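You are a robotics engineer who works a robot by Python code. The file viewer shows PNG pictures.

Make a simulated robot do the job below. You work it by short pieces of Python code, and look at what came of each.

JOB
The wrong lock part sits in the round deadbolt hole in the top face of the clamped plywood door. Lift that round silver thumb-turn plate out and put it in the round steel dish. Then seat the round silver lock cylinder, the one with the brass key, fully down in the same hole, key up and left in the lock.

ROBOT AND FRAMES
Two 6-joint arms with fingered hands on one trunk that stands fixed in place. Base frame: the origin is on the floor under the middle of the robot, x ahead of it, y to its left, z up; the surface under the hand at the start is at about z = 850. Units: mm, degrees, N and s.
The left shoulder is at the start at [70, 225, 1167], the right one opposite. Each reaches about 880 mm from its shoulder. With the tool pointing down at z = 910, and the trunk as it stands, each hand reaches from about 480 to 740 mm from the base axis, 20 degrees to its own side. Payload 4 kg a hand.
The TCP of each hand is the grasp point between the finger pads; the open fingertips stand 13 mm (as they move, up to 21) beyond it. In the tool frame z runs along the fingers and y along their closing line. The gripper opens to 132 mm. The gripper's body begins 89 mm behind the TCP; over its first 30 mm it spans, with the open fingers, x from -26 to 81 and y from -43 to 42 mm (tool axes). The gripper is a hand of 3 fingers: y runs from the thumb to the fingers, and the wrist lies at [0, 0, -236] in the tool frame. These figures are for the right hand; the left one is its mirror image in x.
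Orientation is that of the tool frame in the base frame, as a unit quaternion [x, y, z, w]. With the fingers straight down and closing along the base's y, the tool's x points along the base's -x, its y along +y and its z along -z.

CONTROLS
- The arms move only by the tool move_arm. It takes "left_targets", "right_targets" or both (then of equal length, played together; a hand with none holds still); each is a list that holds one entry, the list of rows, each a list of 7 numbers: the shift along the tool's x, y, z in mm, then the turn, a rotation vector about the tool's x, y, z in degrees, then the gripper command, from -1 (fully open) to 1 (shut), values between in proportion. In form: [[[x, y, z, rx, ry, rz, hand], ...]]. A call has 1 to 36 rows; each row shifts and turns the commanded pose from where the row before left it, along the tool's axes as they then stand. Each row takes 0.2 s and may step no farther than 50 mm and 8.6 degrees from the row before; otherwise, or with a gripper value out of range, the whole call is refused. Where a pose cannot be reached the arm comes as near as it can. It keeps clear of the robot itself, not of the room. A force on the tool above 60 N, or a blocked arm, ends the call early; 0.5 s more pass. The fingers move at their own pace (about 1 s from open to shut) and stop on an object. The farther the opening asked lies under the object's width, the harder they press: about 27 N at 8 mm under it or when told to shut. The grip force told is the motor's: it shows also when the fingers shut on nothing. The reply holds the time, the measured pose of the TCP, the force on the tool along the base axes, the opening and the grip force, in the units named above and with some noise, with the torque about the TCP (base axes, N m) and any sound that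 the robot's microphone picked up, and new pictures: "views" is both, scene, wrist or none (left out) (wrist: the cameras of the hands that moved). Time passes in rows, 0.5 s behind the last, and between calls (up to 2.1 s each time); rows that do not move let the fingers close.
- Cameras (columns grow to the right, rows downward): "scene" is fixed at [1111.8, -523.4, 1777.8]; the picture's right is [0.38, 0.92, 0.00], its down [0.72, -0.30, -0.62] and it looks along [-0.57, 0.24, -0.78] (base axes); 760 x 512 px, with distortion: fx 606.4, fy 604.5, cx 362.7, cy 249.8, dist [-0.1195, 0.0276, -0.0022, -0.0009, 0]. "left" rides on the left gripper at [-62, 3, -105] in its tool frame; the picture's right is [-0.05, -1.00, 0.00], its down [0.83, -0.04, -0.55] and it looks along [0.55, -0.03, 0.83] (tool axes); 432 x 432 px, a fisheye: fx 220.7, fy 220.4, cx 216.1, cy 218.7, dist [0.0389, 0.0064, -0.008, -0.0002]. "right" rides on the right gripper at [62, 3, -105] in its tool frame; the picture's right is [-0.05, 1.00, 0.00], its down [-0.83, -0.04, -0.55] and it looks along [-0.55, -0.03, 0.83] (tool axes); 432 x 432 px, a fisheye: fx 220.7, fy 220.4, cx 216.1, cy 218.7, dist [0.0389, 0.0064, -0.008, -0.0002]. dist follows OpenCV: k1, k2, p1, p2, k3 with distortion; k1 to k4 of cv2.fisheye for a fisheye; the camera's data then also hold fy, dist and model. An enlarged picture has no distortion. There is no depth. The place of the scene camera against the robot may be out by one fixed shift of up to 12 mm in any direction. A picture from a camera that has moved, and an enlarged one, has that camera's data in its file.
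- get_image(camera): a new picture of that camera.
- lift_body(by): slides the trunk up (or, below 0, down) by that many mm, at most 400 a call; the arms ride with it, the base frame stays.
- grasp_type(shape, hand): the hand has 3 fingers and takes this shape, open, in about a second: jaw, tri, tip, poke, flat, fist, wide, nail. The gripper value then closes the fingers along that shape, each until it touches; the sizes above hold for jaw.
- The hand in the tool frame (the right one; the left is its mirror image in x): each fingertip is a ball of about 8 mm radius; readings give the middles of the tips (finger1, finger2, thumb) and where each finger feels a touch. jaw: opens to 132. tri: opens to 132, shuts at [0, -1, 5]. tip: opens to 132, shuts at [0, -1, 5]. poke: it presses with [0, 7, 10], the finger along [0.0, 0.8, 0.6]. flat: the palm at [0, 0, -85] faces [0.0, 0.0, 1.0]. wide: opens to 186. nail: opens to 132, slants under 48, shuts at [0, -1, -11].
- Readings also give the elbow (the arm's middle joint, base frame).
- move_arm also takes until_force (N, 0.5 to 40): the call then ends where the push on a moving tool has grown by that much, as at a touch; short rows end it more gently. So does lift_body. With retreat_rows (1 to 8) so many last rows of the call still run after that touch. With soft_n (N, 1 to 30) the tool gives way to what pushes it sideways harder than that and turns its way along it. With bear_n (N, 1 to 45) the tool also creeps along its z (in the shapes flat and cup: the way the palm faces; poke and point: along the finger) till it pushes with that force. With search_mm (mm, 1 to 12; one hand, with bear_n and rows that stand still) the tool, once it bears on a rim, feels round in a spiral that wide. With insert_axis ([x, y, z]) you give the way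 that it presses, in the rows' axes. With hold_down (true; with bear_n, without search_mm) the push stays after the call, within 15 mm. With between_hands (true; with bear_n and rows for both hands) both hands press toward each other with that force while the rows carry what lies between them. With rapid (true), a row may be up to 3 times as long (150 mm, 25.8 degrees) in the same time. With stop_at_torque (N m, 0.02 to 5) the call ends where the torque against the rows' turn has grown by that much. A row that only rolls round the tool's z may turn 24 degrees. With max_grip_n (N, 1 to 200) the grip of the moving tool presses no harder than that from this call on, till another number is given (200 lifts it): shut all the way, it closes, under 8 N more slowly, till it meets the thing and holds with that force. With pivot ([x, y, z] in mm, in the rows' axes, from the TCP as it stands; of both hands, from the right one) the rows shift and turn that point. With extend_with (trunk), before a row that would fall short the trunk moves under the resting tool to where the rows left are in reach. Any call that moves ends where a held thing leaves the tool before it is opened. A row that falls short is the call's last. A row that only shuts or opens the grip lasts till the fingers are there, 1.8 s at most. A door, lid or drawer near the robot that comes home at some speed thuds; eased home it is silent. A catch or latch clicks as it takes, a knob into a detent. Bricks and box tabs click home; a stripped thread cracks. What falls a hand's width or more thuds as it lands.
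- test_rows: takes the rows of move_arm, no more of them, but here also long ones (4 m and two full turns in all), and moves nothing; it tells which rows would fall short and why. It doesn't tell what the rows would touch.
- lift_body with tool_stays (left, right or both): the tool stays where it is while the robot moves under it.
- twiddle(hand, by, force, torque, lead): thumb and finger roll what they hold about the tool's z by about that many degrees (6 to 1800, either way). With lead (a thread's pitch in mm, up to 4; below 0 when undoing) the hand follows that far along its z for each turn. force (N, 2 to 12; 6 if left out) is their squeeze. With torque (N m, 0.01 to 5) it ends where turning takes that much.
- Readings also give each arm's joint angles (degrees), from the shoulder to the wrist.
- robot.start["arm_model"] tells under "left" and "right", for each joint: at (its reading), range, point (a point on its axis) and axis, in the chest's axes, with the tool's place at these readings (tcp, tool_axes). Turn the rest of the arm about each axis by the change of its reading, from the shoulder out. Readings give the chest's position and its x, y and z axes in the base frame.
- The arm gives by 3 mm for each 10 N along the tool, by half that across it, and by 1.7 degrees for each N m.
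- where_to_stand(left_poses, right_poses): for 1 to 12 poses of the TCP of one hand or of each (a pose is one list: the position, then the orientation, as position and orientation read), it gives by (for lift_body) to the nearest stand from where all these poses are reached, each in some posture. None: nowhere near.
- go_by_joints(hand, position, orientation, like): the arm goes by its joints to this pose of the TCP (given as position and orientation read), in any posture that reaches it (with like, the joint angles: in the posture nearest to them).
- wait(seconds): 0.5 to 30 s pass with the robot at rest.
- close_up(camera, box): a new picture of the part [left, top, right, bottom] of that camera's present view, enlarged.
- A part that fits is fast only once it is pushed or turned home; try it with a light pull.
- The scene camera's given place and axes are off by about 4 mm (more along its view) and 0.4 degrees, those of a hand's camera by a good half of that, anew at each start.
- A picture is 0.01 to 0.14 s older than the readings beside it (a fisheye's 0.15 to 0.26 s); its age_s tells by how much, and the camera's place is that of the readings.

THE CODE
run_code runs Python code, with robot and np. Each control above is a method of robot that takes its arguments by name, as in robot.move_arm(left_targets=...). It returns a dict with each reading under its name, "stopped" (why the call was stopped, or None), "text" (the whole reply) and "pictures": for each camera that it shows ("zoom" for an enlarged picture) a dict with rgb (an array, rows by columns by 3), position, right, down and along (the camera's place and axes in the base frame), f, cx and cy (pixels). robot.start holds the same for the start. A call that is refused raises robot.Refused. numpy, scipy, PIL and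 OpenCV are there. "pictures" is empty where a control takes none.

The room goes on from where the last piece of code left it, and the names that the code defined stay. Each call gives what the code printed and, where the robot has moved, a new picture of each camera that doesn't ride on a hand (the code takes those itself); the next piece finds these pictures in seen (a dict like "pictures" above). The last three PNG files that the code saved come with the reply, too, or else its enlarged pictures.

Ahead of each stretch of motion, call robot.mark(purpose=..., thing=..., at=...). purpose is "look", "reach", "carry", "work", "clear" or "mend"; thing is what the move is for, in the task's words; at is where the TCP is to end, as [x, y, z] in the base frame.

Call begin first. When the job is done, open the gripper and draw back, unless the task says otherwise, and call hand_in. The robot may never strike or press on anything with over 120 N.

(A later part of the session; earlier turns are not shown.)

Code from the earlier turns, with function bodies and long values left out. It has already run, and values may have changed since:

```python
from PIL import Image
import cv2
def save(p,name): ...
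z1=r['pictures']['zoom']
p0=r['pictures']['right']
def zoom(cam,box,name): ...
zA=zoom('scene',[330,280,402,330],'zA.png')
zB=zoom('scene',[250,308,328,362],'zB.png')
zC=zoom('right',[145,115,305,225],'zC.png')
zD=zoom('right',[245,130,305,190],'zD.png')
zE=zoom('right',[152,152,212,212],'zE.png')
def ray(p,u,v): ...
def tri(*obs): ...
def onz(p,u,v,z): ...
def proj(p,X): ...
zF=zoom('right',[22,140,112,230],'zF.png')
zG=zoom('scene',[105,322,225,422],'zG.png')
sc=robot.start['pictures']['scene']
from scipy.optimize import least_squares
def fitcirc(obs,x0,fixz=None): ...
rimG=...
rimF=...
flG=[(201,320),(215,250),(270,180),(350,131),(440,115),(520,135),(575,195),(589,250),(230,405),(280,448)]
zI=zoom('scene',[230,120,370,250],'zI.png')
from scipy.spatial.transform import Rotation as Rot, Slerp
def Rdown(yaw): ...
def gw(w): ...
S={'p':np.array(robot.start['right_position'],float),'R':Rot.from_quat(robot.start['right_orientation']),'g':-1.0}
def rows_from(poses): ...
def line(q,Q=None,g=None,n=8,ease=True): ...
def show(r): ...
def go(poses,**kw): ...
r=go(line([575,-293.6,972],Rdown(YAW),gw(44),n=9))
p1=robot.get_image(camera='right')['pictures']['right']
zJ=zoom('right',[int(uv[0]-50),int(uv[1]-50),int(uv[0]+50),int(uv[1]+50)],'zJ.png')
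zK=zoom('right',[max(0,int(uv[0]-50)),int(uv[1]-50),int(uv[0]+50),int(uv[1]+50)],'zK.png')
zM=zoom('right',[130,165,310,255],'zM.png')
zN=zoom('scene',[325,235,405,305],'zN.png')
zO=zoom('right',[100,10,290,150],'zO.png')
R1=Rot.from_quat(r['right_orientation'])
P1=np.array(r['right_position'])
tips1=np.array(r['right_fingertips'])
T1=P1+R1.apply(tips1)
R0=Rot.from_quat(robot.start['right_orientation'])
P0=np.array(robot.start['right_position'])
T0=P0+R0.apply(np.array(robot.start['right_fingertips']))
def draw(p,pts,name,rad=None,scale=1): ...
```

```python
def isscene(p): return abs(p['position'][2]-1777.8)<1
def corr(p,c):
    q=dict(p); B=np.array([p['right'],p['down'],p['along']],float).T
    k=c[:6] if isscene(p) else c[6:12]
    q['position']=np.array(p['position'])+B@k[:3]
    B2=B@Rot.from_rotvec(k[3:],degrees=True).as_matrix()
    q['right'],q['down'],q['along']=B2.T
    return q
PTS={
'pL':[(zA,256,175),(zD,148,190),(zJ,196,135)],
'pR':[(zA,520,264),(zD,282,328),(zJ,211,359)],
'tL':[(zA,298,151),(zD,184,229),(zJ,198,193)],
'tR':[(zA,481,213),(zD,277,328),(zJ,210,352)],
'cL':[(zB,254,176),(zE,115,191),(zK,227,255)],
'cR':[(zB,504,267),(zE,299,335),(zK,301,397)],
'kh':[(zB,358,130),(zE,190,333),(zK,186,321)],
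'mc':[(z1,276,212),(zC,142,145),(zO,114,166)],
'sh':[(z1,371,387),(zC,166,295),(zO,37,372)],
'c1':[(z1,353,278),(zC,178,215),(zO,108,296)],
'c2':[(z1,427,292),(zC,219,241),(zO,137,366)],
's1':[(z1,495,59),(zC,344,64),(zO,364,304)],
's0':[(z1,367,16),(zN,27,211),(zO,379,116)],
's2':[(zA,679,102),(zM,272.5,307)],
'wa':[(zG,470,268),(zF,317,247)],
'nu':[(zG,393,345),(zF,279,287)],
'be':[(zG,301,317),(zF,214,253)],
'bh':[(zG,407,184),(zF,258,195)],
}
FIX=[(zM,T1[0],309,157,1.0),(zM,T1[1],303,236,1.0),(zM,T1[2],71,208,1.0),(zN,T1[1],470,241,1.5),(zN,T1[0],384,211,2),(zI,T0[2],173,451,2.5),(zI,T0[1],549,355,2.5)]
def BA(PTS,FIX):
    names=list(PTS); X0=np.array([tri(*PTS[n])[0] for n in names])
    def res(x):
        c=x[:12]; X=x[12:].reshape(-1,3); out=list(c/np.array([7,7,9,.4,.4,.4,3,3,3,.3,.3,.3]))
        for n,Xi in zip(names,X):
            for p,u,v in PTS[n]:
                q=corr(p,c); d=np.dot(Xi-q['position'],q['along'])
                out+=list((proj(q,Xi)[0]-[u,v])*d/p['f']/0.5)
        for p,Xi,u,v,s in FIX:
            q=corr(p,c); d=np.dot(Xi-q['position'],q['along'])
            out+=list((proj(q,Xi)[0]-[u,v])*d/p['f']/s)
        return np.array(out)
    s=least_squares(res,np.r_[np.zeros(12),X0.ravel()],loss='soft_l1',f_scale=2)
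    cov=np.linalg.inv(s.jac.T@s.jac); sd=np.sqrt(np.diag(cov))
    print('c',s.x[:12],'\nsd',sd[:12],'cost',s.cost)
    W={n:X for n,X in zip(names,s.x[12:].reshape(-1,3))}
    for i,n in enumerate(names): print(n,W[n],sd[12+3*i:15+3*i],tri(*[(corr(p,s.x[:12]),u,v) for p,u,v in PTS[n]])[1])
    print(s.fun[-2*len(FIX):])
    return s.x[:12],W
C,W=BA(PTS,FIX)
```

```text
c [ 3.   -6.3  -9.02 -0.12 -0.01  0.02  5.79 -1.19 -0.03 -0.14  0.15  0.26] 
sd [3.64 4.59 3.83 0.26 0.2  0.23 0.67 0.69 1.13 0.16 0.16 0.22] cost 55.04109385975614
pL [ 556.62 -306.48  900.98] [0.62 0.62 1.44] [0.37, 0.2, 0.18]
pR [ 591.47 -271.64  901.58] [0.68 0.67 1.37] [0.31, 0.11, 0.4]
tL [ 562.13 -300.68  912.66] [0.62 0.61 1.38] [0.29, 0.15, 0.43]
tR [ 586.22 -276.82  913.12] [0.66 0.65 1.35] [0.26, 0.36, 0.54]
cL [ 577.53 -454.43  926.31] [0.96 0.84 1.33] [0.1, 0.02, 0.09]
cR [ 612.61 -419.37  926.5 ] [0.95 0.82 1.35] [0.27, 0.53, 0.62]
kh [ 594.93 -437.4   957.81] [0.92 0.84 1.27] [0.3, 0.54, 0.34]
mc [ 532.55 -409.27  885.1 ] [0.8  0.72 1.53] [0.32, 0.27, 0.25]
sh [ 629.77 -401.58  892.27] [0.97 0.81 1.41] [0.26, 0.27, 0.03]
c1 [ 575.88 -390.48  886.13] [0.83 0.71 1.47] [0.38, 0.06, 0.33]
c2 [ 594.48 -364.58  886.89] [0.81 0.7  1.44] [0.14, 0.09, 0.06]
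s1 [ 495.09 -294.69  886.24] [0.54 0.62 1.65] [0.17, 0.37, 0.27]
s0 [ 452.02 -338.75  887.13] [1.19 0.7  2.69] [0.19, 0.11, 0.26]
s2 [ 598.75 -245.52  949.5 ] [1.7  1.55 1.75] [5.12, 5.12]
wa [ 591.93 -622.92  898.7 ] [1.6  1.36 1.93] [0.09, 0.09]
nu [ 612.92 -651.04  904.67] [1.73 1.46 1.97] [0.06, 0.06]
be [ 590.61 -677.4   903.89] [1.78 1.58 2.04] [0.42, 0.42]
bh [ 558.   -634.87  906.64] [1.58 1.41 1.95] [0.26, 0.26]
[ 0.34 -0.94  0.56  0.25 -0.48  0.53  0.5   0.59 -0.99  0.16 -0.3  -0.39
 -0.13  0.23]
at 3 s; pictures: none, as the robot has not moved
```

```python
PTS.pop('s2'); C,W=BA(PTS,FIX)
cz=lambda p: corr(p,C)
print('rim',fitcirc([(cz(zG),rimG),(cz(zF),rimF)],[590,-650,920,70]))
flF=[(151,175),(153,215),(175,258),(215,295),(260,320),(165,143)]
print('floor',fitcirc([(cz(zG),flG),(cz(zF),flF)],[590,-650,890,60]))
# plate top rim
plA=[(203,260),(225,180),(300,117),(385,102),(470,122),(545,180),(571,255),(545,335),(470,394),(385,412),(295,390),(225,330)]
plJ=[(62,230),(85,150),(140,101),(200,86),(270,102),(325,150),(348,225),(330,295),(270,352),(150,357),(90,308)]
print('plate',fitcirc([(cz(zA),plA),(cz(zJ),plJ)],[574,-289,890,33]))
cyB=[(203,265),(225,190),(410,99),(490,122),(550,185),(563,240),(535,325),(460,388),(365,410),(280,390),(222,335)]
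cyE=[(70,225),(90,160),(140,117),(205,102),(280,120),(340,175),(362,245),(345,310),(100,305)]
print('cyl flange',fitcirc([(cz(zB),cyB),(cz(zE),cyE)],[595,-437,915,33]))
boB=[(284,198),(300,240),(365,269),(430,245),(459,190),(440,140)]
boE=[(128,280),(150,233),(200,218),(255,245),(277,295),(265,333)]
print('boss top',fitcirc([(cz(zB),boB),(cz(zE),boE)],[595,-437,935,16]))
for z in (914,916,918): print('boss base',fitcirc([(cz(zB),[(278,270),(305,322),(375,345),(440,325),(478,285)])],[595,-437,z,18],fixz=z))
for u,v in ((290,207),(478,277)): 
    pass
print('turn bottom',[tri((cz(zA),291,209),(cz(zJ),186,168))],[tri((cz(zA),293,163),(cz(zJ),188,193))])
print('beam',onz(cz(sc),0,348,886),onz(cz(sc),143,200,886))
```

```text
c [ 3.26 -3.85 -9.28 -0.01 -0.02  0.24  6.11 -1.23 -0.96 -0.24  0.04  0.11] 
sd [3.61 4.43 3.83 0.25 0.19 0.24 0.66 0.68 1.12 0.16 0.16 0.21] cost 11.510585845644592
pL [ 556.78 -306.74  900.68] [0.61 0.61 1.41] [0.22, 0.21, 0.08]
pR [ 591.75 -271.82  901.29] [0.66 0.67 1.34] [0.07, 0.13, 0.07]
tL [ 562.32 -300.9   912.32] [0.61 0.6  1.36] [0.09, 0.17, 0.26]
tR [ 586.47 -276.98  912.78] [0.65 0.65 1.32] [0.1, 0.36, 0.32]
cL [ 577.74 -454.99  926.95] [0.95 0.84 1.32] [0.06, 0.03, 0.03]
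cR [ 612.95 -419.93  926.95] [0.94 0.81 1.34] [0.31, 0.44, 0.6]
kh [ 595.19 -437.99  958.37] [0.92 0.84 1.27] [0.3, 0.64, 0.44]
mc [ 532.69 -409.8   885.52] [0.79 0.71 1.51] [0.39, 0.31, 0.22]
sh [ 630.15 -402.15  892.7 ] [0.97 0.8  1.4 ] [0.07, 0.2, 0.16]
c1 [ 576.11 -391.01  886.42] [0.82 0.71 1.46] [0.32, 0.06, 0.26]
c2 [ 594.78 -365.08  887.06] [0.8  0.7  1.43] [0.02, 0.07, 0.09]
s1 [ 495.03 -294.96  885.85] [0.53 0.62 1.62] [0.13, 0.23, 0.13]
s0 [ 451.83 -339.01  887.03] [1.16 0.69 2.62] [0.1, 0.08, 0.04]
wa [ 592.14 -623.33  900.46] [1.58 1.35 1.91] [0.07, 0.07]
nu [ 613.14 -651.4   906.55] [1.7  1.46 1.95] [0.06, 0.06]
be [ 590.81 -677.65  905.94] [1.75 1.57 2.02] [0.43, 0.43]
bh [ 558.2  -635.18  908.47] [1.55 1.4  1.93] [0.2, 0.2]
[ 0.12 -0.9   0.32  0.14 -0.28  0.32  0.57  0.14 -0.94 -0.12 -0.32 -0.45
 -0.23 -0.01]
rim (array([ 584.86, -647.41,  925.99,   74.27]), array([-0.1,  0.3, -0.4, -0.1, -0. ,  0. , -0.2,  0.5, -0.3, -1.6,  0.4,
        0.9,  0.5, -1. ,  0.1,  0.2, -0.1, -0.5,  0. , -0.2,  0.4,  0.9,
        0.8, -0.4,  0.5, -0.6]))
floor (array([ 586.48, -646.96,  898.27,   62.75]), array([ 0.3,  1.5,  0.6,  0.2, -0. ,  0.2, -0.3,  0. , -0.4,  0.3, -1.6,
       -0.7,  0.4, -0.1,  0.1, -0.4]))
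plate (array([ 574.34, -289.2 ,  890.39,   32.  ]), array([ 0. ,  0.3,  0.5, -0.1, -0.7, -0.3, -0. , -0.1, -0. ,  0.3,  0.1,
        0.1, -0.3, -0.3, -0.1, -0. , -0. ,  0.1,  0.1,  0.1,  0.4,  0.5,
       -0.3]))
cyl flange (array([ 595.11, -437.6 ,  916.65,   31.85]), array([ 0.2,  0.2, -0. , -0. , -0. , -0. , -0.2, -0.3,  0. ,  0.4,  0.3,
       -0.1, -0.3, -0.3, -0.1,  0.2,  0.1,  0. ,  0.2, -0.3]))
boss top (array([ 595.54, -437.73,  937.85,   15.48]), array([-0.1, -0.1,  0.1, -0.1, -0.3, -0.2, -0.2,  0.2,  0.4, -0.2, -0. ,
        0.6]))
boss base (array([ 593.77, -437.8 ,  914.  ,   18.68]), array([-0.1,  0.1, -0. , -0.1,  0.1,  0. ]))
boss base (array([ 594.96, -437.99,  916.  ,   18.64]), array([-0.1,  0.1, -0. , -0.1,  0.1,  0. ]))
boss base (array([ 596.16, -438.18,  918.  ,   18.6 ]), array([-0.1,  0.1, -0. , -0.1,  0.1,  0. ]))
turn bottom [(array([ 563.69, -303.16,  897.41]), [0.35, 0.35])] [(array([ 563.81, -302.39,  911.5 ]), [0.05, 0.05])]
beam [ 410.75 -917.9   886.  ] [ 155.31 -613.81  886.  ]
at 3 s; pictures: none, as the robot has not moved
```

```python
def Rt(yaw,tilt): return Rdown(yaw)*Rot.from_euler('y',-tilt,degrees=True)
for z in (890,891,892,893): print(z,onz(cz(zA),256,212,z),onz(cz(zA),518,301,z),onz(cz(zA),380,289,z))
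S['p']=np.array(r['right_position'],float)
Rg=Rt(44.8,12); Pg=np.array([574.3,-289.1,905.5])-Rg.apply([0,-0.3,4.4]); print(Pg)
for yw in (-15,-25,-35):
    Q=Rt(yw,12); print(yw,robot.test_rows(right_targets=[rows_from([(Pg,Rg,0.5),(Pg+[0,0,90],Rg,1),(np.array([556,-670,1000.]),Q,1),(np.array([556,-670,940.]),Q,1)])])['text'])
poses=line(Pg+[0,0,22],Rg,gw(32),n=4,ease=False)
poses+=[(Pg+[0,0,dz],Rg,gw(32)) for dz in (12,5,1,0)]
r=go(poses)
p2=robot.get_image(camera='right')['pictures']['right']; save(p2,'r2.png')
zP=zoom('right',[140,140,290,290],'zP.png')
```

```text
890 [ 557.28 -306.86  890.  ] [ 591.97 -272.1   890.  ] [ 580.42 -293.12  890.  ]
891 [ 557.91 -307.1   891.  ] [ 592.55 -272.37  891.  ] [ 581.02 -293.38  891.  ]
892 [ 558.53 -307.34  892.  ] [ 593.14 -272.65  892.  ] [ 581.61 -293.63  892.  ]
893 [ 559.15 -307.58  893.  ] [ 593.72 -272.93  893.  ] [ 582.21 -293.89  893.  ]
[ 573.44 -289.53  909.8 ]
-15 every row is in reach
right fingertips at the last pose, as now bent (base frame): [[553.0, -639.0, 933.0], [576.0, -645.0, 938.0], [549.0, -701.0, 937.0]]
-25 every row is in reach
right fingertips at the last pose, as now bent (base frame): [[559.0, -639.0, 933.0], [580.0, -649.0, 938.0], [544.0, -699.0, 937.0]]
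-35 every row is in reach
right fingertips at the last pose, as now bent (base frame): [[564.0, -640.0, 933.0], [584.0, -653.0, 938.0], [539.0, -696.0, 937.0]]
stopped None | t 4.8
  right_position [573.2, -291.6, 910.3]
  right_orientation [-0.381, 0.919, 0.04, 0.095]
  right_contact_force [1.0, 0.4, -0.4]
  right_wrist_torque [-0.01, 0.0, 0.01]
  right_width 32.3
  right_finger_force 0.0
  right_fingertips [[11.0, 24.5, 6.0], [-12.0, 23.6, 5.9], [0.4, -24.9, 4.2]]
  right_joint angles [139.1, 19.5, 0.0, 99.8, -8.2, -30.7, -142.2]
  * right joints allow a turn about the tool's z of [310.0, -20.0]
zP.png {'position': array([ 513.8, -347.4, 1000.1]), 'right': array([-0.67,  0.74,  0.01]), 'down': array([0.53, 0.46, 0.71]), 'along': array([ 0.52,  0.49, -0.7 ]), 'f': 589.9, 'cx': 219.2, 'cy': 227.2, 'age_s': 0.162} (432, 432, 3)
at 5 s; pictures: scene, r2.png, zP.png
```

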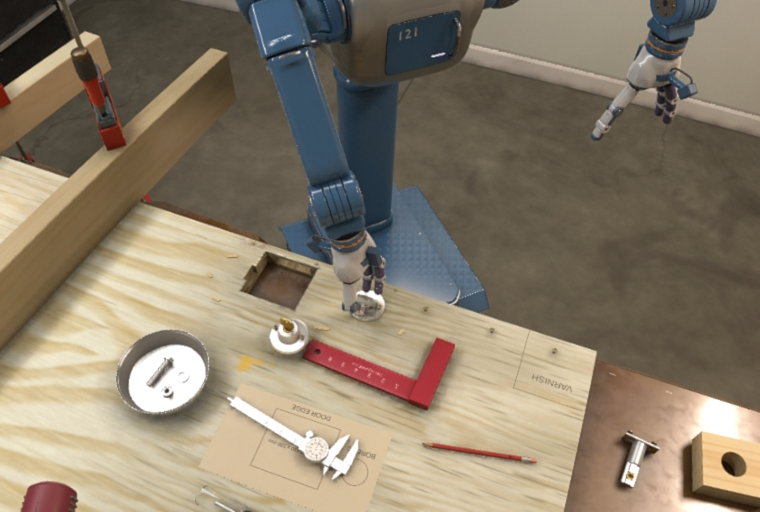

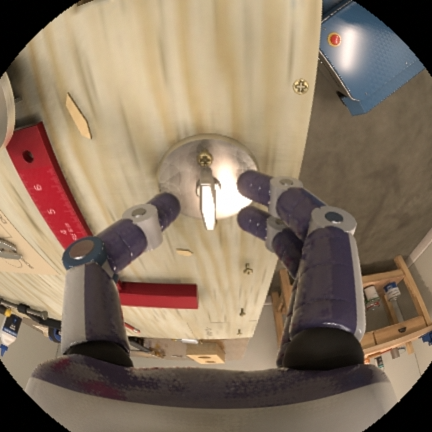

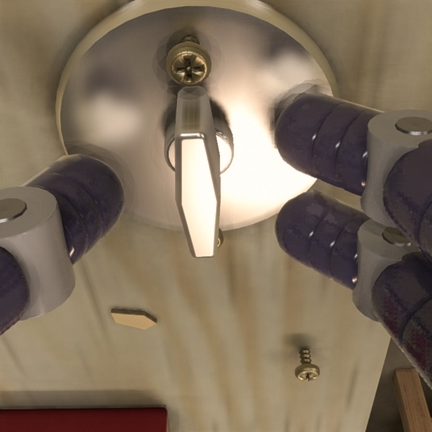

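```python
def toolpose(r): return np.array(r['right_position'],float),Rot.from_quat(r['right_orientation'])
P2,R2=toolpose(r)
print('mount',R2.inv().apply(p2['position']-P2))
print(proj(cz(zP),[W['pL'],W['pR'],W['tL'],W['tR']]))
print('seen',onz(cz(zP),188,68,W['pL'][2]),W['pL'],onz(cz(zP),204,256,W['tR'][2]),W['tR'],onz(cz(zP),190,136,W['tL'][2]),W['tL'])
print('tips',P2+R2.apply(r['right_fingertips']))
print('centre in tool',R2.inv().apply(np.array([574.3,-289.1,905])-P2))
```

```text
mount [  61.32    2.71 -104.59]
[[187.28  76.08]
 [204.99 250.95]
 [190.88 147.35]
 [203.01 266.91]]
seen [ 555.37 -307.75  900.68] [ 556.78 -306.74  900.68] [ 583.5  -279.27  912.78] [ 586.47 -276.98  912.78] [ 560.42 -302.71  912.32] [ 562.32 -300.9   912.32]
tips [[ 549.12 -281.03  902.2 ]
 [ 565.65 -265.75  907.01]
 [ 591.15 -308.86  906.08]]
centre in tool [-1.41  0.98  5.71]
at 5 s; pictures: none, as the robot has not moved
```

```python
r=go([(Pg,Rg,1.0)],max_grip_n=22)
print([l for l in r['text'].split('\n') if 'touch' in l or 'feel' in l])
if 3<r['right_width']<13:
    robot.mark(purpose='carry',thing='thumb-turn plate',at=[556,-670,945])
    r=go([(Pg+[0,0,dz],Rg,1.0) for dz in (3,7,12,17,22,27,32,37,42)],until_force=15)
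    p3=robot.get_image(camera='right')['pictures']['right']; save(p3,'r3.png')
    zQ=zoom('right',[140,90,290,240],'zQ.png')
    zR=zoom('scene',[325,260,405,330],'zR.png')
```

```text
stopped None | t 6.7
  right_position [574.7, -290.5, 908.7]
  right_orientation [-0.381, 0.919, 0.04, 0.095]
  right_contact_force [-0.2, -0.4, -0.7]
  right_wrist_torque [0.01, 0.01, -0.02]
  right_width 2.0
  right_finger_force 22.0
  right_fingertips [[11.4, 6.9, 4.5], [-12.6, 8.2, 4.1], [0.2, -10.5, 4.4]]
  right_joint angles [139.0, 19.4, 0.0, 99.6, -8.0, -30.8, -142.3]
  * left_mean force [-0.15, -0.17, 0.04]
  * right_mean force [-0.14, -0.05, 0.23]
  * right_touch [[11.3, 3.4, 4.5], [-10.8, 2.4, 5.0], [-0.2, -6.4, 4.0]]
  * right joints allow a turn about the tool's z of [310.0, -20.0]
['right_touch: [[11.3, 3.4, 4.5], [-10.8, 2.4, 5.0], [-0.2, -6.4, 4.0]]']
at 7 s; pictures: scene
```

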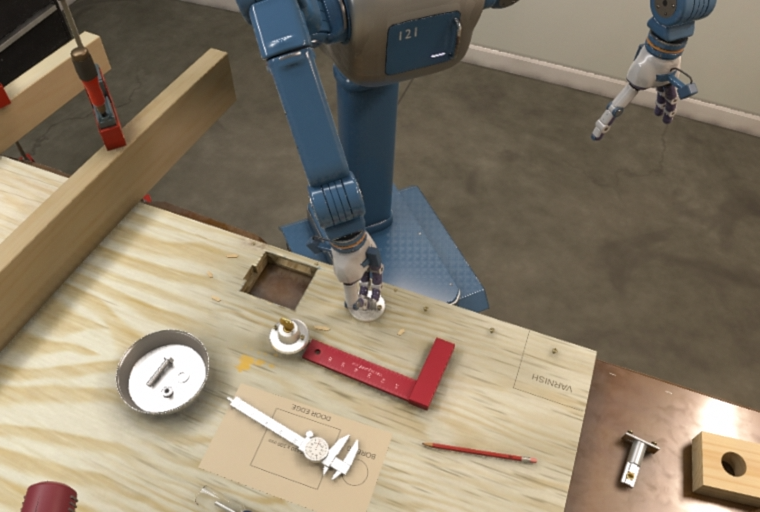

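```python
p3=robot.get_image(camera='right')['pictures']['right']; save(p3,'r3.png')
zQ=zoom('right',[150,125,270,245],'zQ.png')
zR=zoom('scene',[325,265,405,330],'zR.png')
```

```text
zQ.png {'position': array([ 513.9, -347.9,  999.6]), 'right': array([-0.67,  0.74,  0.01]), 'down': array([0.53, 0.46, 0.71]), 'along': array([ 0.53,  0.48, -0.7 ]), 'f': 733.9, 'cx': 238.8, 'cy': 340.1, 'age_s': 0.163} (432, 432, 3)
zR.png {'position': array([1111.8, -523.4, 1777.8]), 'right': array([0.38, 0.92, 0.  ]), 'down': array([ 0.72, -0.3 , -0.62]), 'along': array([-0.57,  0.24, -0.78]), 'f': 4735.4, 'cx': 361.5, 'cy': -119.4, 'age_s': 0.127} (511, 760, 3)
at 7 s; pictures: r3.png, zQ.png, zR.png
```

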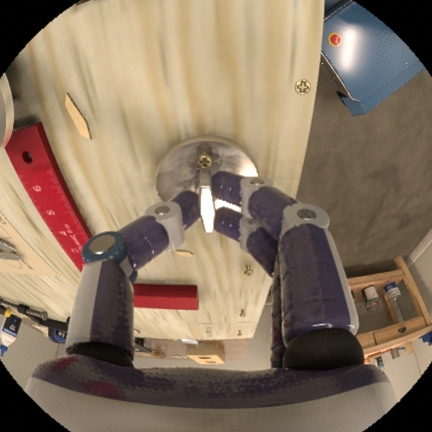

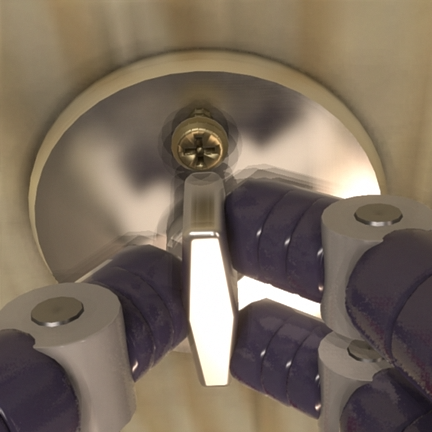

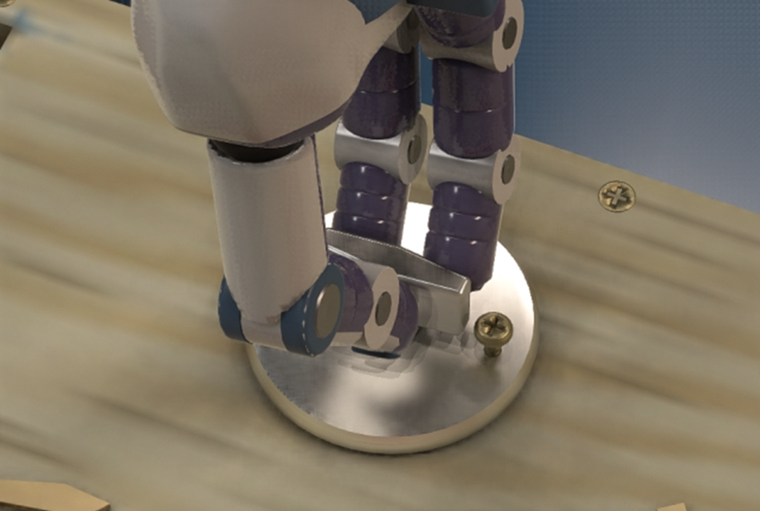

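```python
robot.mark(purpose='carry',thing='thumb-turn plate',at=[556,-670,945])
r=go([(Pg+[0,0,dz],Rg,1.0) for dz in (3,8,13,18,23,28,33,38,43)],until_force=15)
p4=robot.get_image(camera='right')['pictures']['right']; save(p4,'r4.png')
zS=zoom('right',[140,70,280,240],'zS.png')
zT=zoom('scene',[325,255,405,330],'zT.png')
```

```text
stopped None | t 9.0
  right_position [573.0, -290.1, 953.3]
  right_orientation [-0.38, 0.919, 0.04, 0.095]
  right_contact_force [-0.5, 0.2, 0.0]
  right_wrist_torque [0.02, 0.03, 0.0]
  right_width 2.1
  right_finger_force 21.9
  right_fingertips [[11.4, 6.9, 4.5], [-12.6, 8.2, 4.1], [0.2, -10.5, 4.4]]
  right_joint angles [144.8, 19.6, 0.0, 99.9, -9.6, -36.1, -140.3]
  * right_touch [[11.3, 2.7, 4.6], [-10.5, 1.9, 5.2], [0.1, -4.9, 3.9]]
  * right joints allow a turn about the tool's z of [310.0, -30.0]
zS.png {'position': array([ 512.9, -347.2, 1043.8]), 'right': array([-0.67,  0.74,  0.01]), 'down': array([0.53, 0.46, 0.71]), 'along': array([ 0.52,  0.48, -0.7 ]), 'f': 471.9, 'cx': 232.6, 'cy': 384.4, 'age_s': 0.164} (432, 432, 3)
zT.png {'position': array([1111.8, -523.4, 1777.8]), 'right': array([0.38, 0.92, 0.  ]), 'down': array([ 0.72, -0.3 , -0.62]), 'along': array([-0.57,  0.24, -0.78]), 'f': 4102.1, 'cx': 363.9, 'cy': -35.2, 'age_s': 0.128} (511, 760, 3)
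at 9 s; pictures: scene, r4.png, zS.png, zT.png
```

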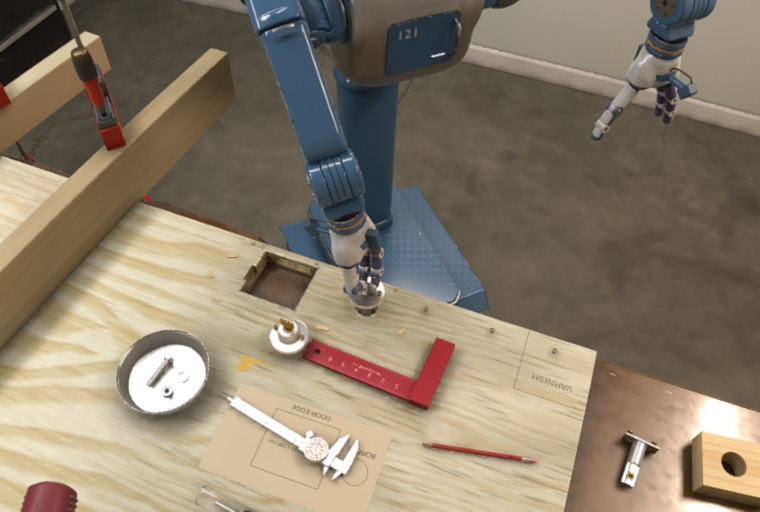

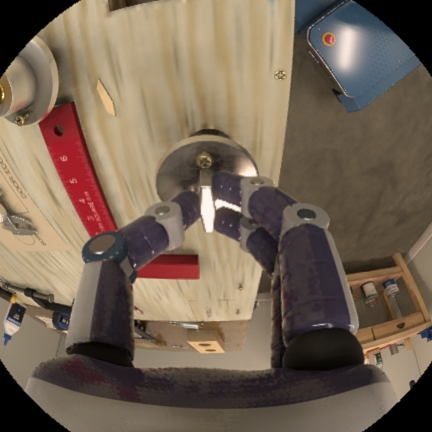

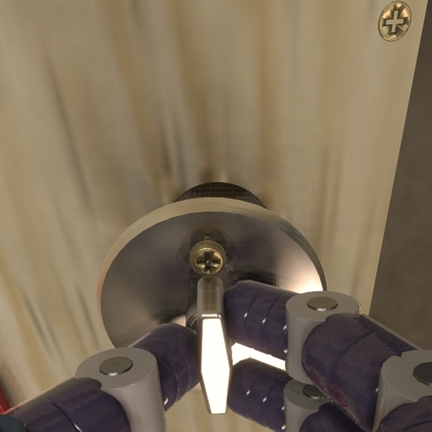

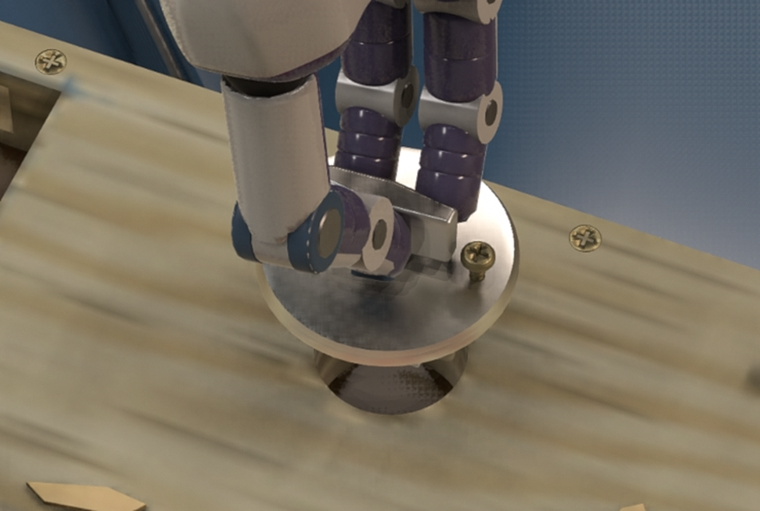

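```python
zU=zoom('right',[0,25,100,140],'zU.png')
def bez(ctrl,Q,g,n,rs=(0,1),gs=(0,1),ease=0.6):
    from math import comb
    Pc=np.array([S['p']]+[np.array(c,float) for c in ctrl]); m=len(Pc)-1
    tt=np.linspace(0,1,400); cur=sum(comb(m,k)*((1-tt)**(m-k)*tt**k)[:,None]*Pc[k] for k in range(m+1))
    L=np.r_[0,np.cumsum(np.linalg.norm(np.diff(cur,axis=0),axis=1))]
    sl=Slerp([0,1],Rot.concatenate([S['R'],Q])); out=[]
    for i in range(1,n+1):
        t=i/n; s=(1-ease)*t+ease*(1-np.cos(np.pi*t))/2
        q=np.array([np.interp(s*L[-1],L,cur[:,k]) for k in range(3)])
        a=np.clip((s-rs[0])/(rs[1]-rs[0]),0,1); b=np.clip((s-gs[0])/(gs[1]-gs[0]),0,1)
        out.append((q,sl(a),S['g']+(g-S['g'])*b))
    return out
Rd=Rt(-22,12)
off=Rg.inv().apply(np.array([574.9,-289.8,905.5])-Pg)   # plate axis point in the tool frame
Pd=np.array([556,-670,985.])-Rd.apply(off)
poses=bez([[565,-300,1030],[520,-430,1035],[545,-650,1020],Pd],Rd,1.0,15)
rows=np.array(rows_from(poses)); print(np.linalg.norm(rows[:,:3],axis=1),np.linalg.norm(rows[:,3:6],axis=1))
for q,_,_ in poses: print(q, np.hypot(q[0]-595.3,q[1]+437.6).round())
t=robot.test_rows(right_targets=[rows.tolist()])['text']; print(t)
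```

```text
zU.png {'position': array([ 512.9, -347.2, 1043.8]), 'right': array([-0.67,  0.74,  0.01]), 'down': array([0.53, 0.46, 0.71]), 'along': array([ 0.52,  0.48, -0.7 ]), 'f': 248.5, 'cx': 532.7, 'cy': 532.7, 'age_s': 0.164} (432, 432, 3)
[13.79 19.07 24.05 28.51 32.19 34.94 36.63 37.2  36.63 34.95 32.22 28.56
 24.14 19.14 13.66] [2.22 3.08 3.88 4.58 5.17 5.61 5.88 5.97 5.88 5.61 5.17 4.58 3.88 3.08
 2.22]
[ 571.48 -292.93  966.03] 147.0
[ 567.57 -302.73  981.92] 138.0
[ 562.09 -321.03  996.52] 121.0
[ 556.25 -346.66 1007.59] 99.0
[ 550.96 -377.51 1015.1 ] 75.0
[ 546.69 -411.89 1019.64] 55.0
[ 543.67 -448.33 1021.78] 53.0
[ 541.98 -485.49 1021.96] 72.0
[ 541.55 -522.09 1020.55] 100.0
[ 542.28 -556.92 1017.84] 131.0
[ 543.96 -588.87 1014.06] 160.0
[ 546.36 -616.94 1009.36] 186.0
[ 549.25 -640.27 1003.83] 208.0
[ 552.41 -658.    997.35] 225.0
[ 555.67 -668.55  989.3 ] 234.0
every row is in reach
right fingertips at the last pose, as now bent (base frame): [[548.0, -658.0, 982.0], [570.0, -667.0, 987.0], [552.0, -680.0, 986.0]]
at 9 s; pictures: scene, zU.png
```

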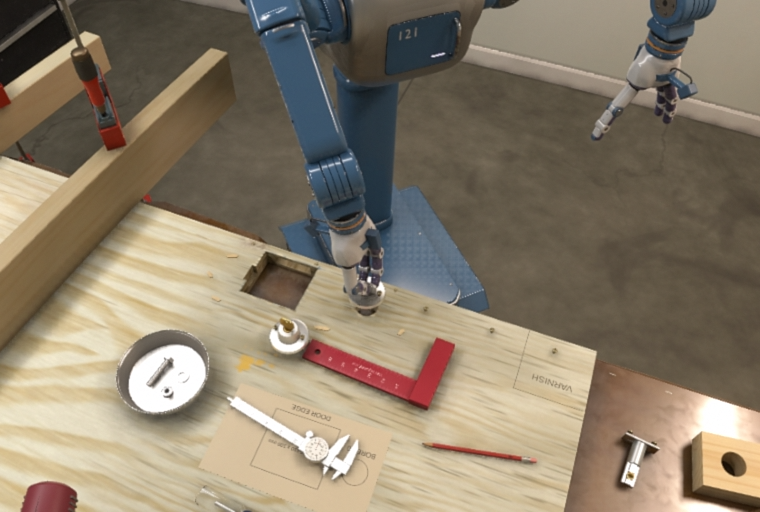

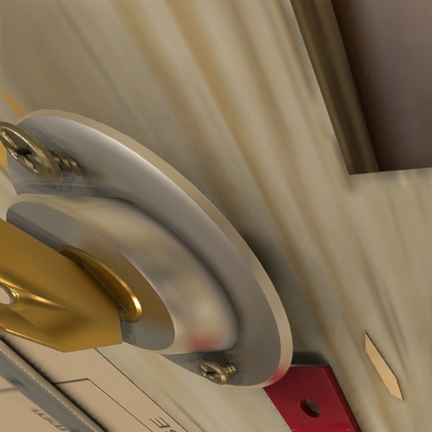

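```python
r=go(poses)
p5=robot.get_image(camera='right')['pictures']['right']; save(p5,'r5.png')
zV=zoom('scene',[95,300,225,422],'zV.png')
zW=zoom('scene',[340,285,394,335],'zW.png')
```

```text
stopped stopped in row 13 (right hand): the held thing left the tool; the commanded pose is now the measured one | t 11.9
  right_position [543.1, -585.7, 1015.5]
  right_orientation [0.07, 0.992, -0.004, 0.102]
  right_contact_force [-0.4, 0.0, 0.8]
  right_wrist_torque [0.0, 0.0, 0.01]
  right_width 0.0
  right_finger_force 22.0
  right_fingertips [[11.5, 1.3, 2.7], [-12.6, 1.5, 2.6], [0.5, -2.7, 1.5]]
  right_joint angles [155.6, 55.5, 0.0, 74.9, -49.2, -61.9, -95.5]
  * right joints allow a turn about the tool's z of [270.0, -70.0]
  * stopped in row 13 (right hand) the held thing left the tool; the commanded pose is now the measured one
zV.png {'position': array([1111.8, -523.4, 1777.8]), 'right': array([0.38, 0.92, 0.  ]), 'down': array([ 0.72, -0.3 , -0.62]), 'along': array([-0.57,  0.24, -0.78]), 'f': 2414.7, 'cx': 1207.0, 'cy': -202.3, 'age_s': 0.126} (511, 760, 3)
zW.png {'position': array([1111.8, -523.4, 1777.8]), 'right': array([0.38, 0.92, 0.  ]), 'down': array([ 0.72, -0.3 , -0.62]), 'along': array([-0.57,  0.24, -0.78]), 'f': 6134.7, 'cx': 336.2, 'cy': -357.3, 'age_s': 0.133} (511, 760, 3)
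at 13 s; pictures: scene, r5.png, zV.png, zW.png
```

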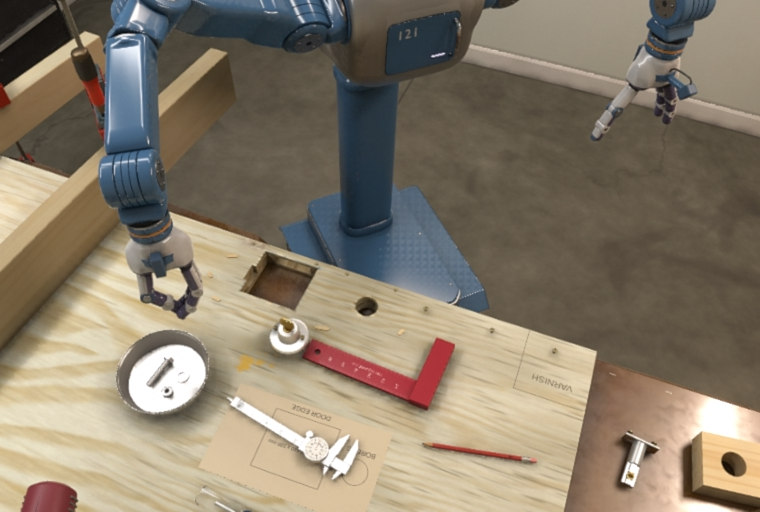

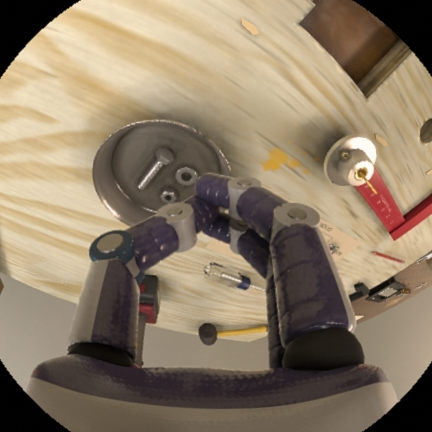

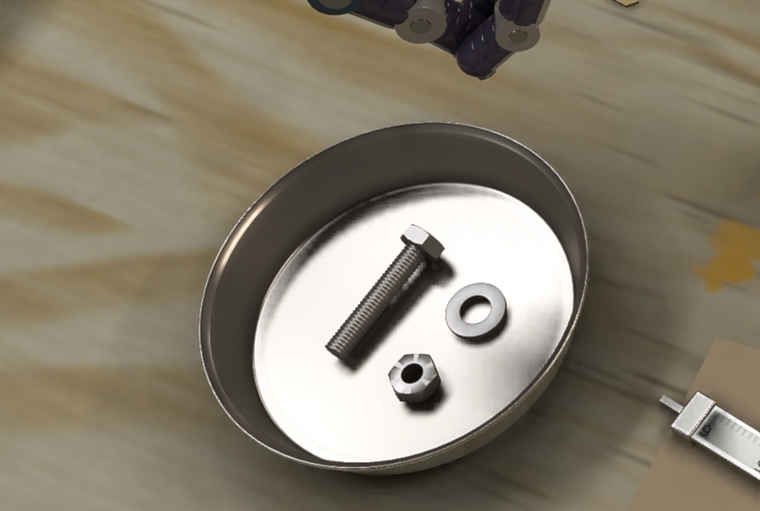

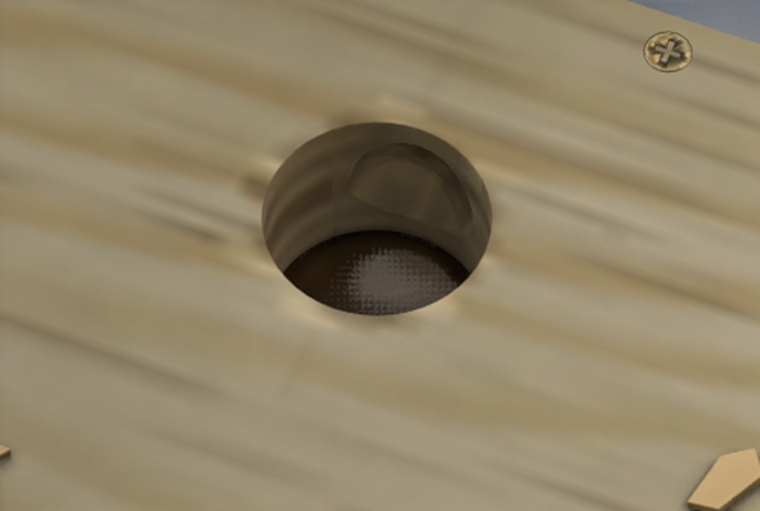

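```python
print(r['text'])
S['p'],S['R']=toolpose(r)
rdrop=r
a=zoom('scene',[0,100,300,320],'a.png')
b=zoom('scene',[200,130,500,330],'b.png')
pl=robot.get_image(camera='left')['pictures']['left']; Image.fromarray(cv2.resize(pl['rgb'],None,fx=2,fy=2,interpolation=cv2.INTER_CUBIC)).save('l1.png')
```

```text
t: 11.9
left_position: [545.7, 225.1, 1117.4]
left_orientation: [0.0, 1.0, 0.0, -0.001]
left_contact_force: [-0.4, -0.7, 0.8]
left_wrist_torque: [-0.01, 0.01, 0.03]
left_width: 131.9
left_finger_force: 0.1
left_shape: jaw
left_fingertips: [[-12.0, 74.4, 5.4], [12.4, 74.2, 5.2], [0.3, -74.8, 3.7]]
left_joint angles: [158.5, -0.1, 0.0, 90.7, 0.0, -66.9, 90.0]
left_elbow: [214.0, 223.6, 1455.8]
right_position: [543.1, -585.7, 1015.5]
right_orientation: [0.07, 0.992, -0.004, 0.102]
right_contact_force: [-0.4, 0.0, 0.8]
right_wrist_torque: [0.0, 0.0, 0.01]
right_width: 0.0
right_finger_force: 22.0
right_shape: jaw
right_fingertips: [[11.5, 1.3, 2.7], [-12.6, 1.5, 2.6], [0.5, -2.7, 1.5]]
right_joint angles: [155.6, 55.5, 0.0, 74.9, -49.2, -61.9, -95.5]
right_elbow: [172.0, -492.3, 1323.5]
right joints allow a turn about the tool's z of: [270.0, -70.0]
trunk travel left (down, up): [-700.0, 140.0]
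chest position: [21.5, 0.9, 1165.5]
chest axes: [[0.9998, 0.0, -0.0181], [-0.0001, 1.0, -0.0011], [0.0181, 0.0011, 0.9998]]
stopped in row 13 (right hand): the held thing left the tool; the commanded pose is now the measured one
a.png {'position': array([1111.8, -523.4, 1777.8]), 'right': array([0.38, 0.92, 0.  ]), 'down': array([ 0.72, -0.3 , -0.62]), 'along': array([-0.57,  0.24, -0.78]), 'f': 1339.9, 'cx': 869.4, 'cy': 346.9, 'age_s': 0.133} (511, 760, 3)
b.png {'position': array([1111.8, -523.4, 1777.8]), 'right': array([0.38, 0.92, 0.  ]), 'down': array([ 0.72, -0.3 , -0.62]), 'along': array([-0.57,  0.24, -0.78]), 'f': 1519.0, 'cx': 412.2, 'cy': 305.5, 'age_s': 0.133} (511, 760, 3)
at 13 s; pictures: a.png, b.png, l1.png
```

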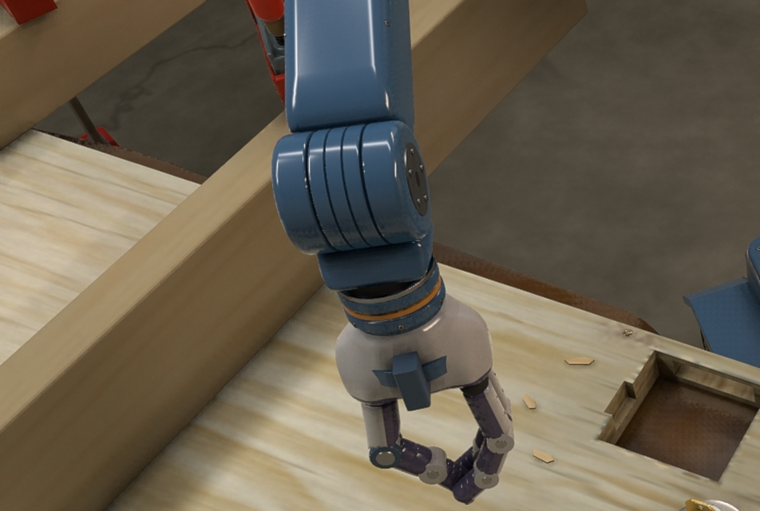

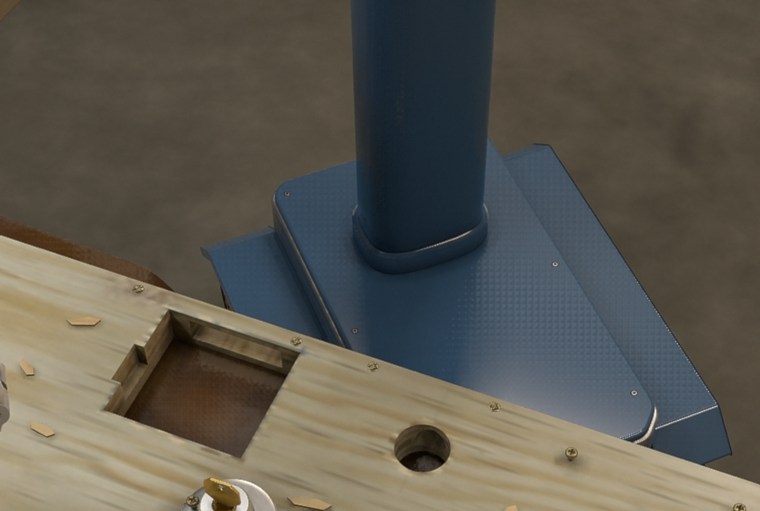

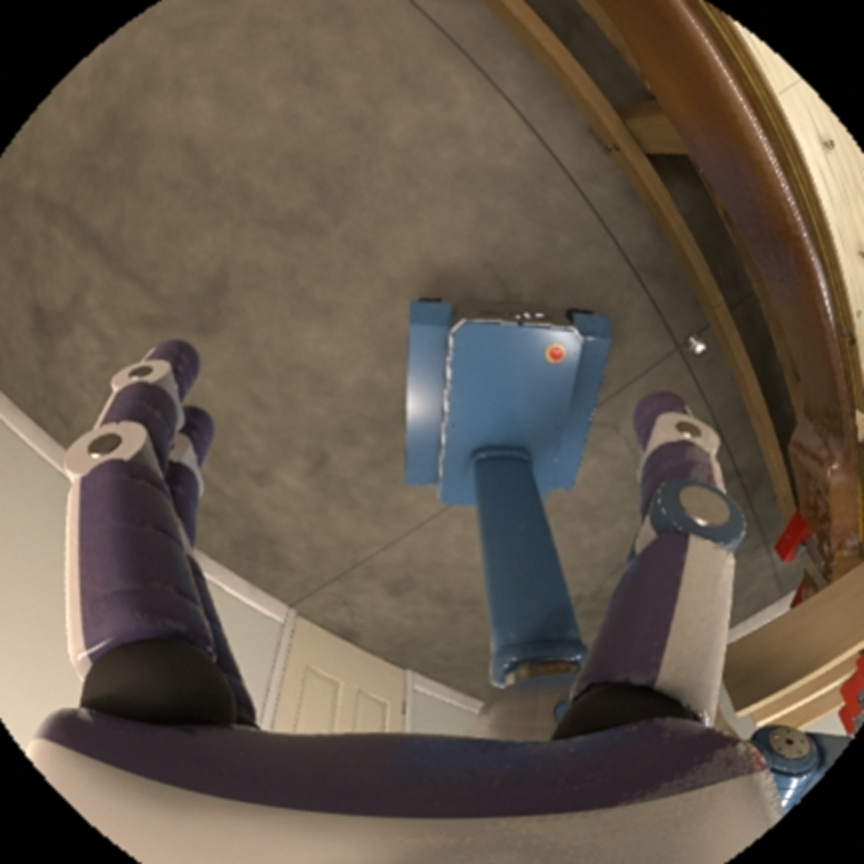

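```python
zX=zoom('left',[328,152,368,192],'zX.png')
zY=zoom('left',[270,60,432,300],'zY.png')
for z in (0,20,40): print(onz(pl,348,172.3,z))
print(proj(cz(sc),onz(pl,348,172.3,20)))
print(robot.wait(seconds=0.5)['text'][-600:]) if False else None
```

```text
zX.png {'position': array([ 609.8,  228.6, 1222.2]), 'right': array([ 0.05, -1.  ,  0.  ]), 'down': array([-0.83, -0.04,  0.56]), 'along': array([-0.56, -0.03, -0.83]), 'f': 1558.5, 'cx': -859.8, 'cy': 602.5, 'age_s': 0.209} (432, 432, 3)
zY.png {'position': array([ 609.8,  228.6, 1222.2]), 'right': array([ 0.05, -1.  ,  0.  ]), 'down': array([-0.83, -0.04,  0.56]), 'along': array([-0.56, -0.03, -0.83]), 'f': 159.8, 'cx': 89.1, 'cy': 342.5, 'age_s': 0.209} (432, 432, 3)
[ 198.9  -656.25    0.  ]
[ 205.63 -641.77   20.  ]
[ 212.35 -627.29   40.  ]
[[216.92 402.12]]
at 13 s; pictures: zX.png, zY.png
```

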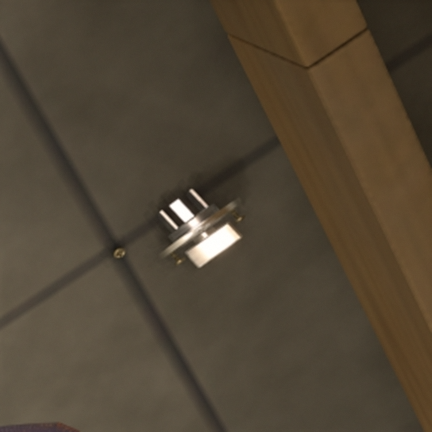

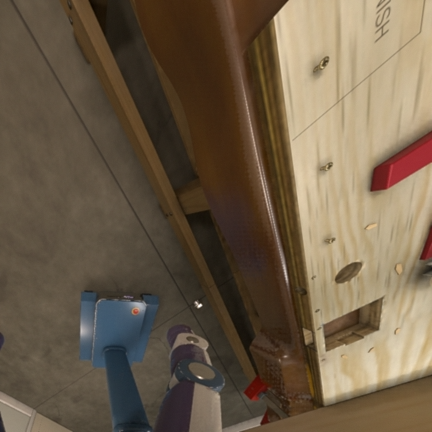

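```python
s_now=robot.get_image(camera='scene')['pictures']['scene']
zB2=zoom('scene',[250,308,328,362],'zB2.png')
d=np.abs(cv2.GaussianBlur(zB2['rgb'].astype(float),(0,0),2)-cv2.GaussianBlur(zB['rgb'].astype(float),(0,0),2)).mean(2); print('cyl diff',d.mean(),d.max())
a=zoom('left',[345,170,432,330],'a.png')
b=zoom('left',[240,0,400,130],'b.png')
def onplane(p,u,v,P,n):
    o,d=ray(p,u,v); return o+d*np.dot(np.array(P)-o,n)/np.dot(d,n)
nb=np.array([0.765,0.644,0])
for uv in ((229,54),(237,101),(143,200),(125,150),(0,260)): print('beam',uv,onplane(cz(sc),*uv,[155.3,-613.8,886],nb))
for uv in ((150,203),(320,262),(470,308),(597,350),(565,511)): print('door edge',onz(cz(sc),*uv,886))
for uv in ((150,198),(200,214),(262,238),(600,361),(759,411)): print('bench edge',onz(cz(sc),*uv,850))
```

```text
zB2.png {'position': array([1111.8, -523.4, 1777.8]), 'right': array([0.38, 0.92, 0.  ]), 'down': array([ 0.72, -0.3 , -0.62]), 'along': array([-0.57,  0.24, -0.78]), 'f': 5618.4, 'cx': 1067.5, 'cy': -542.2, 'age_s': 0.133} (511, 760, 3)
cyl diff 15.377398802441974 167.99295197772034
a.png {'position': array([ 609.8,  228.6, 1222.2]), 'right': array([ 0.05, -1.  ,  0.  ]), 'down': array([-0.83, -0.04,  0.56]), 'along': array([-0.56, -0.03, -0.83]), 'f': 380.2, 'cx': -209.0, 'cy': 121.7, 'age_s': 0.209} (432, 432, 3)
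b.png {'position': array([ 609.8,  228.6, 1222.2]), 'right': array([ 0.05, -1.  ,  0.  ]), 'down': array([-0.83, -0.04,  0.56]), 'along': array([-0.56, -0.03, -0.83]), 'f': 212.8, 'cx': -24.5, 'cy': 456.0, 'age_s': 0.209} (432, 432, 3)
beam (229, 54) [ -69.76 -346.46 1026.11]
beam (237, 101) [ -67.46 -349.19  898.88]
beam (143, 200) [ 155.31 -613.81  886.01]
beam (125, 150) [ 152.33 -610.27 1021.07]
beam (0, 260) [ 351.25 -846.57 1033.13]
door edge [ 169.79 -601.62  886.  ]
door edge [ 449.43 -331.11  886.  ]
door edge [ 649.61 -122.24  886.  ]
door edge [812.52  37.7  886.  ]
door edge [1017.38 -163.89  886.  ]
bench edge [ 117.13 -602.17  850.  ]
bench edge [ 206.27 -511.69  850.  ]
bench edge [ 320.18 -410.19  850.  ]
bench edge [820.97  51.82 850.  ]
bench edge [1018.94  252.44  850.  ]
at 13 s; pictures: zB2.png, a.png, b.png
```

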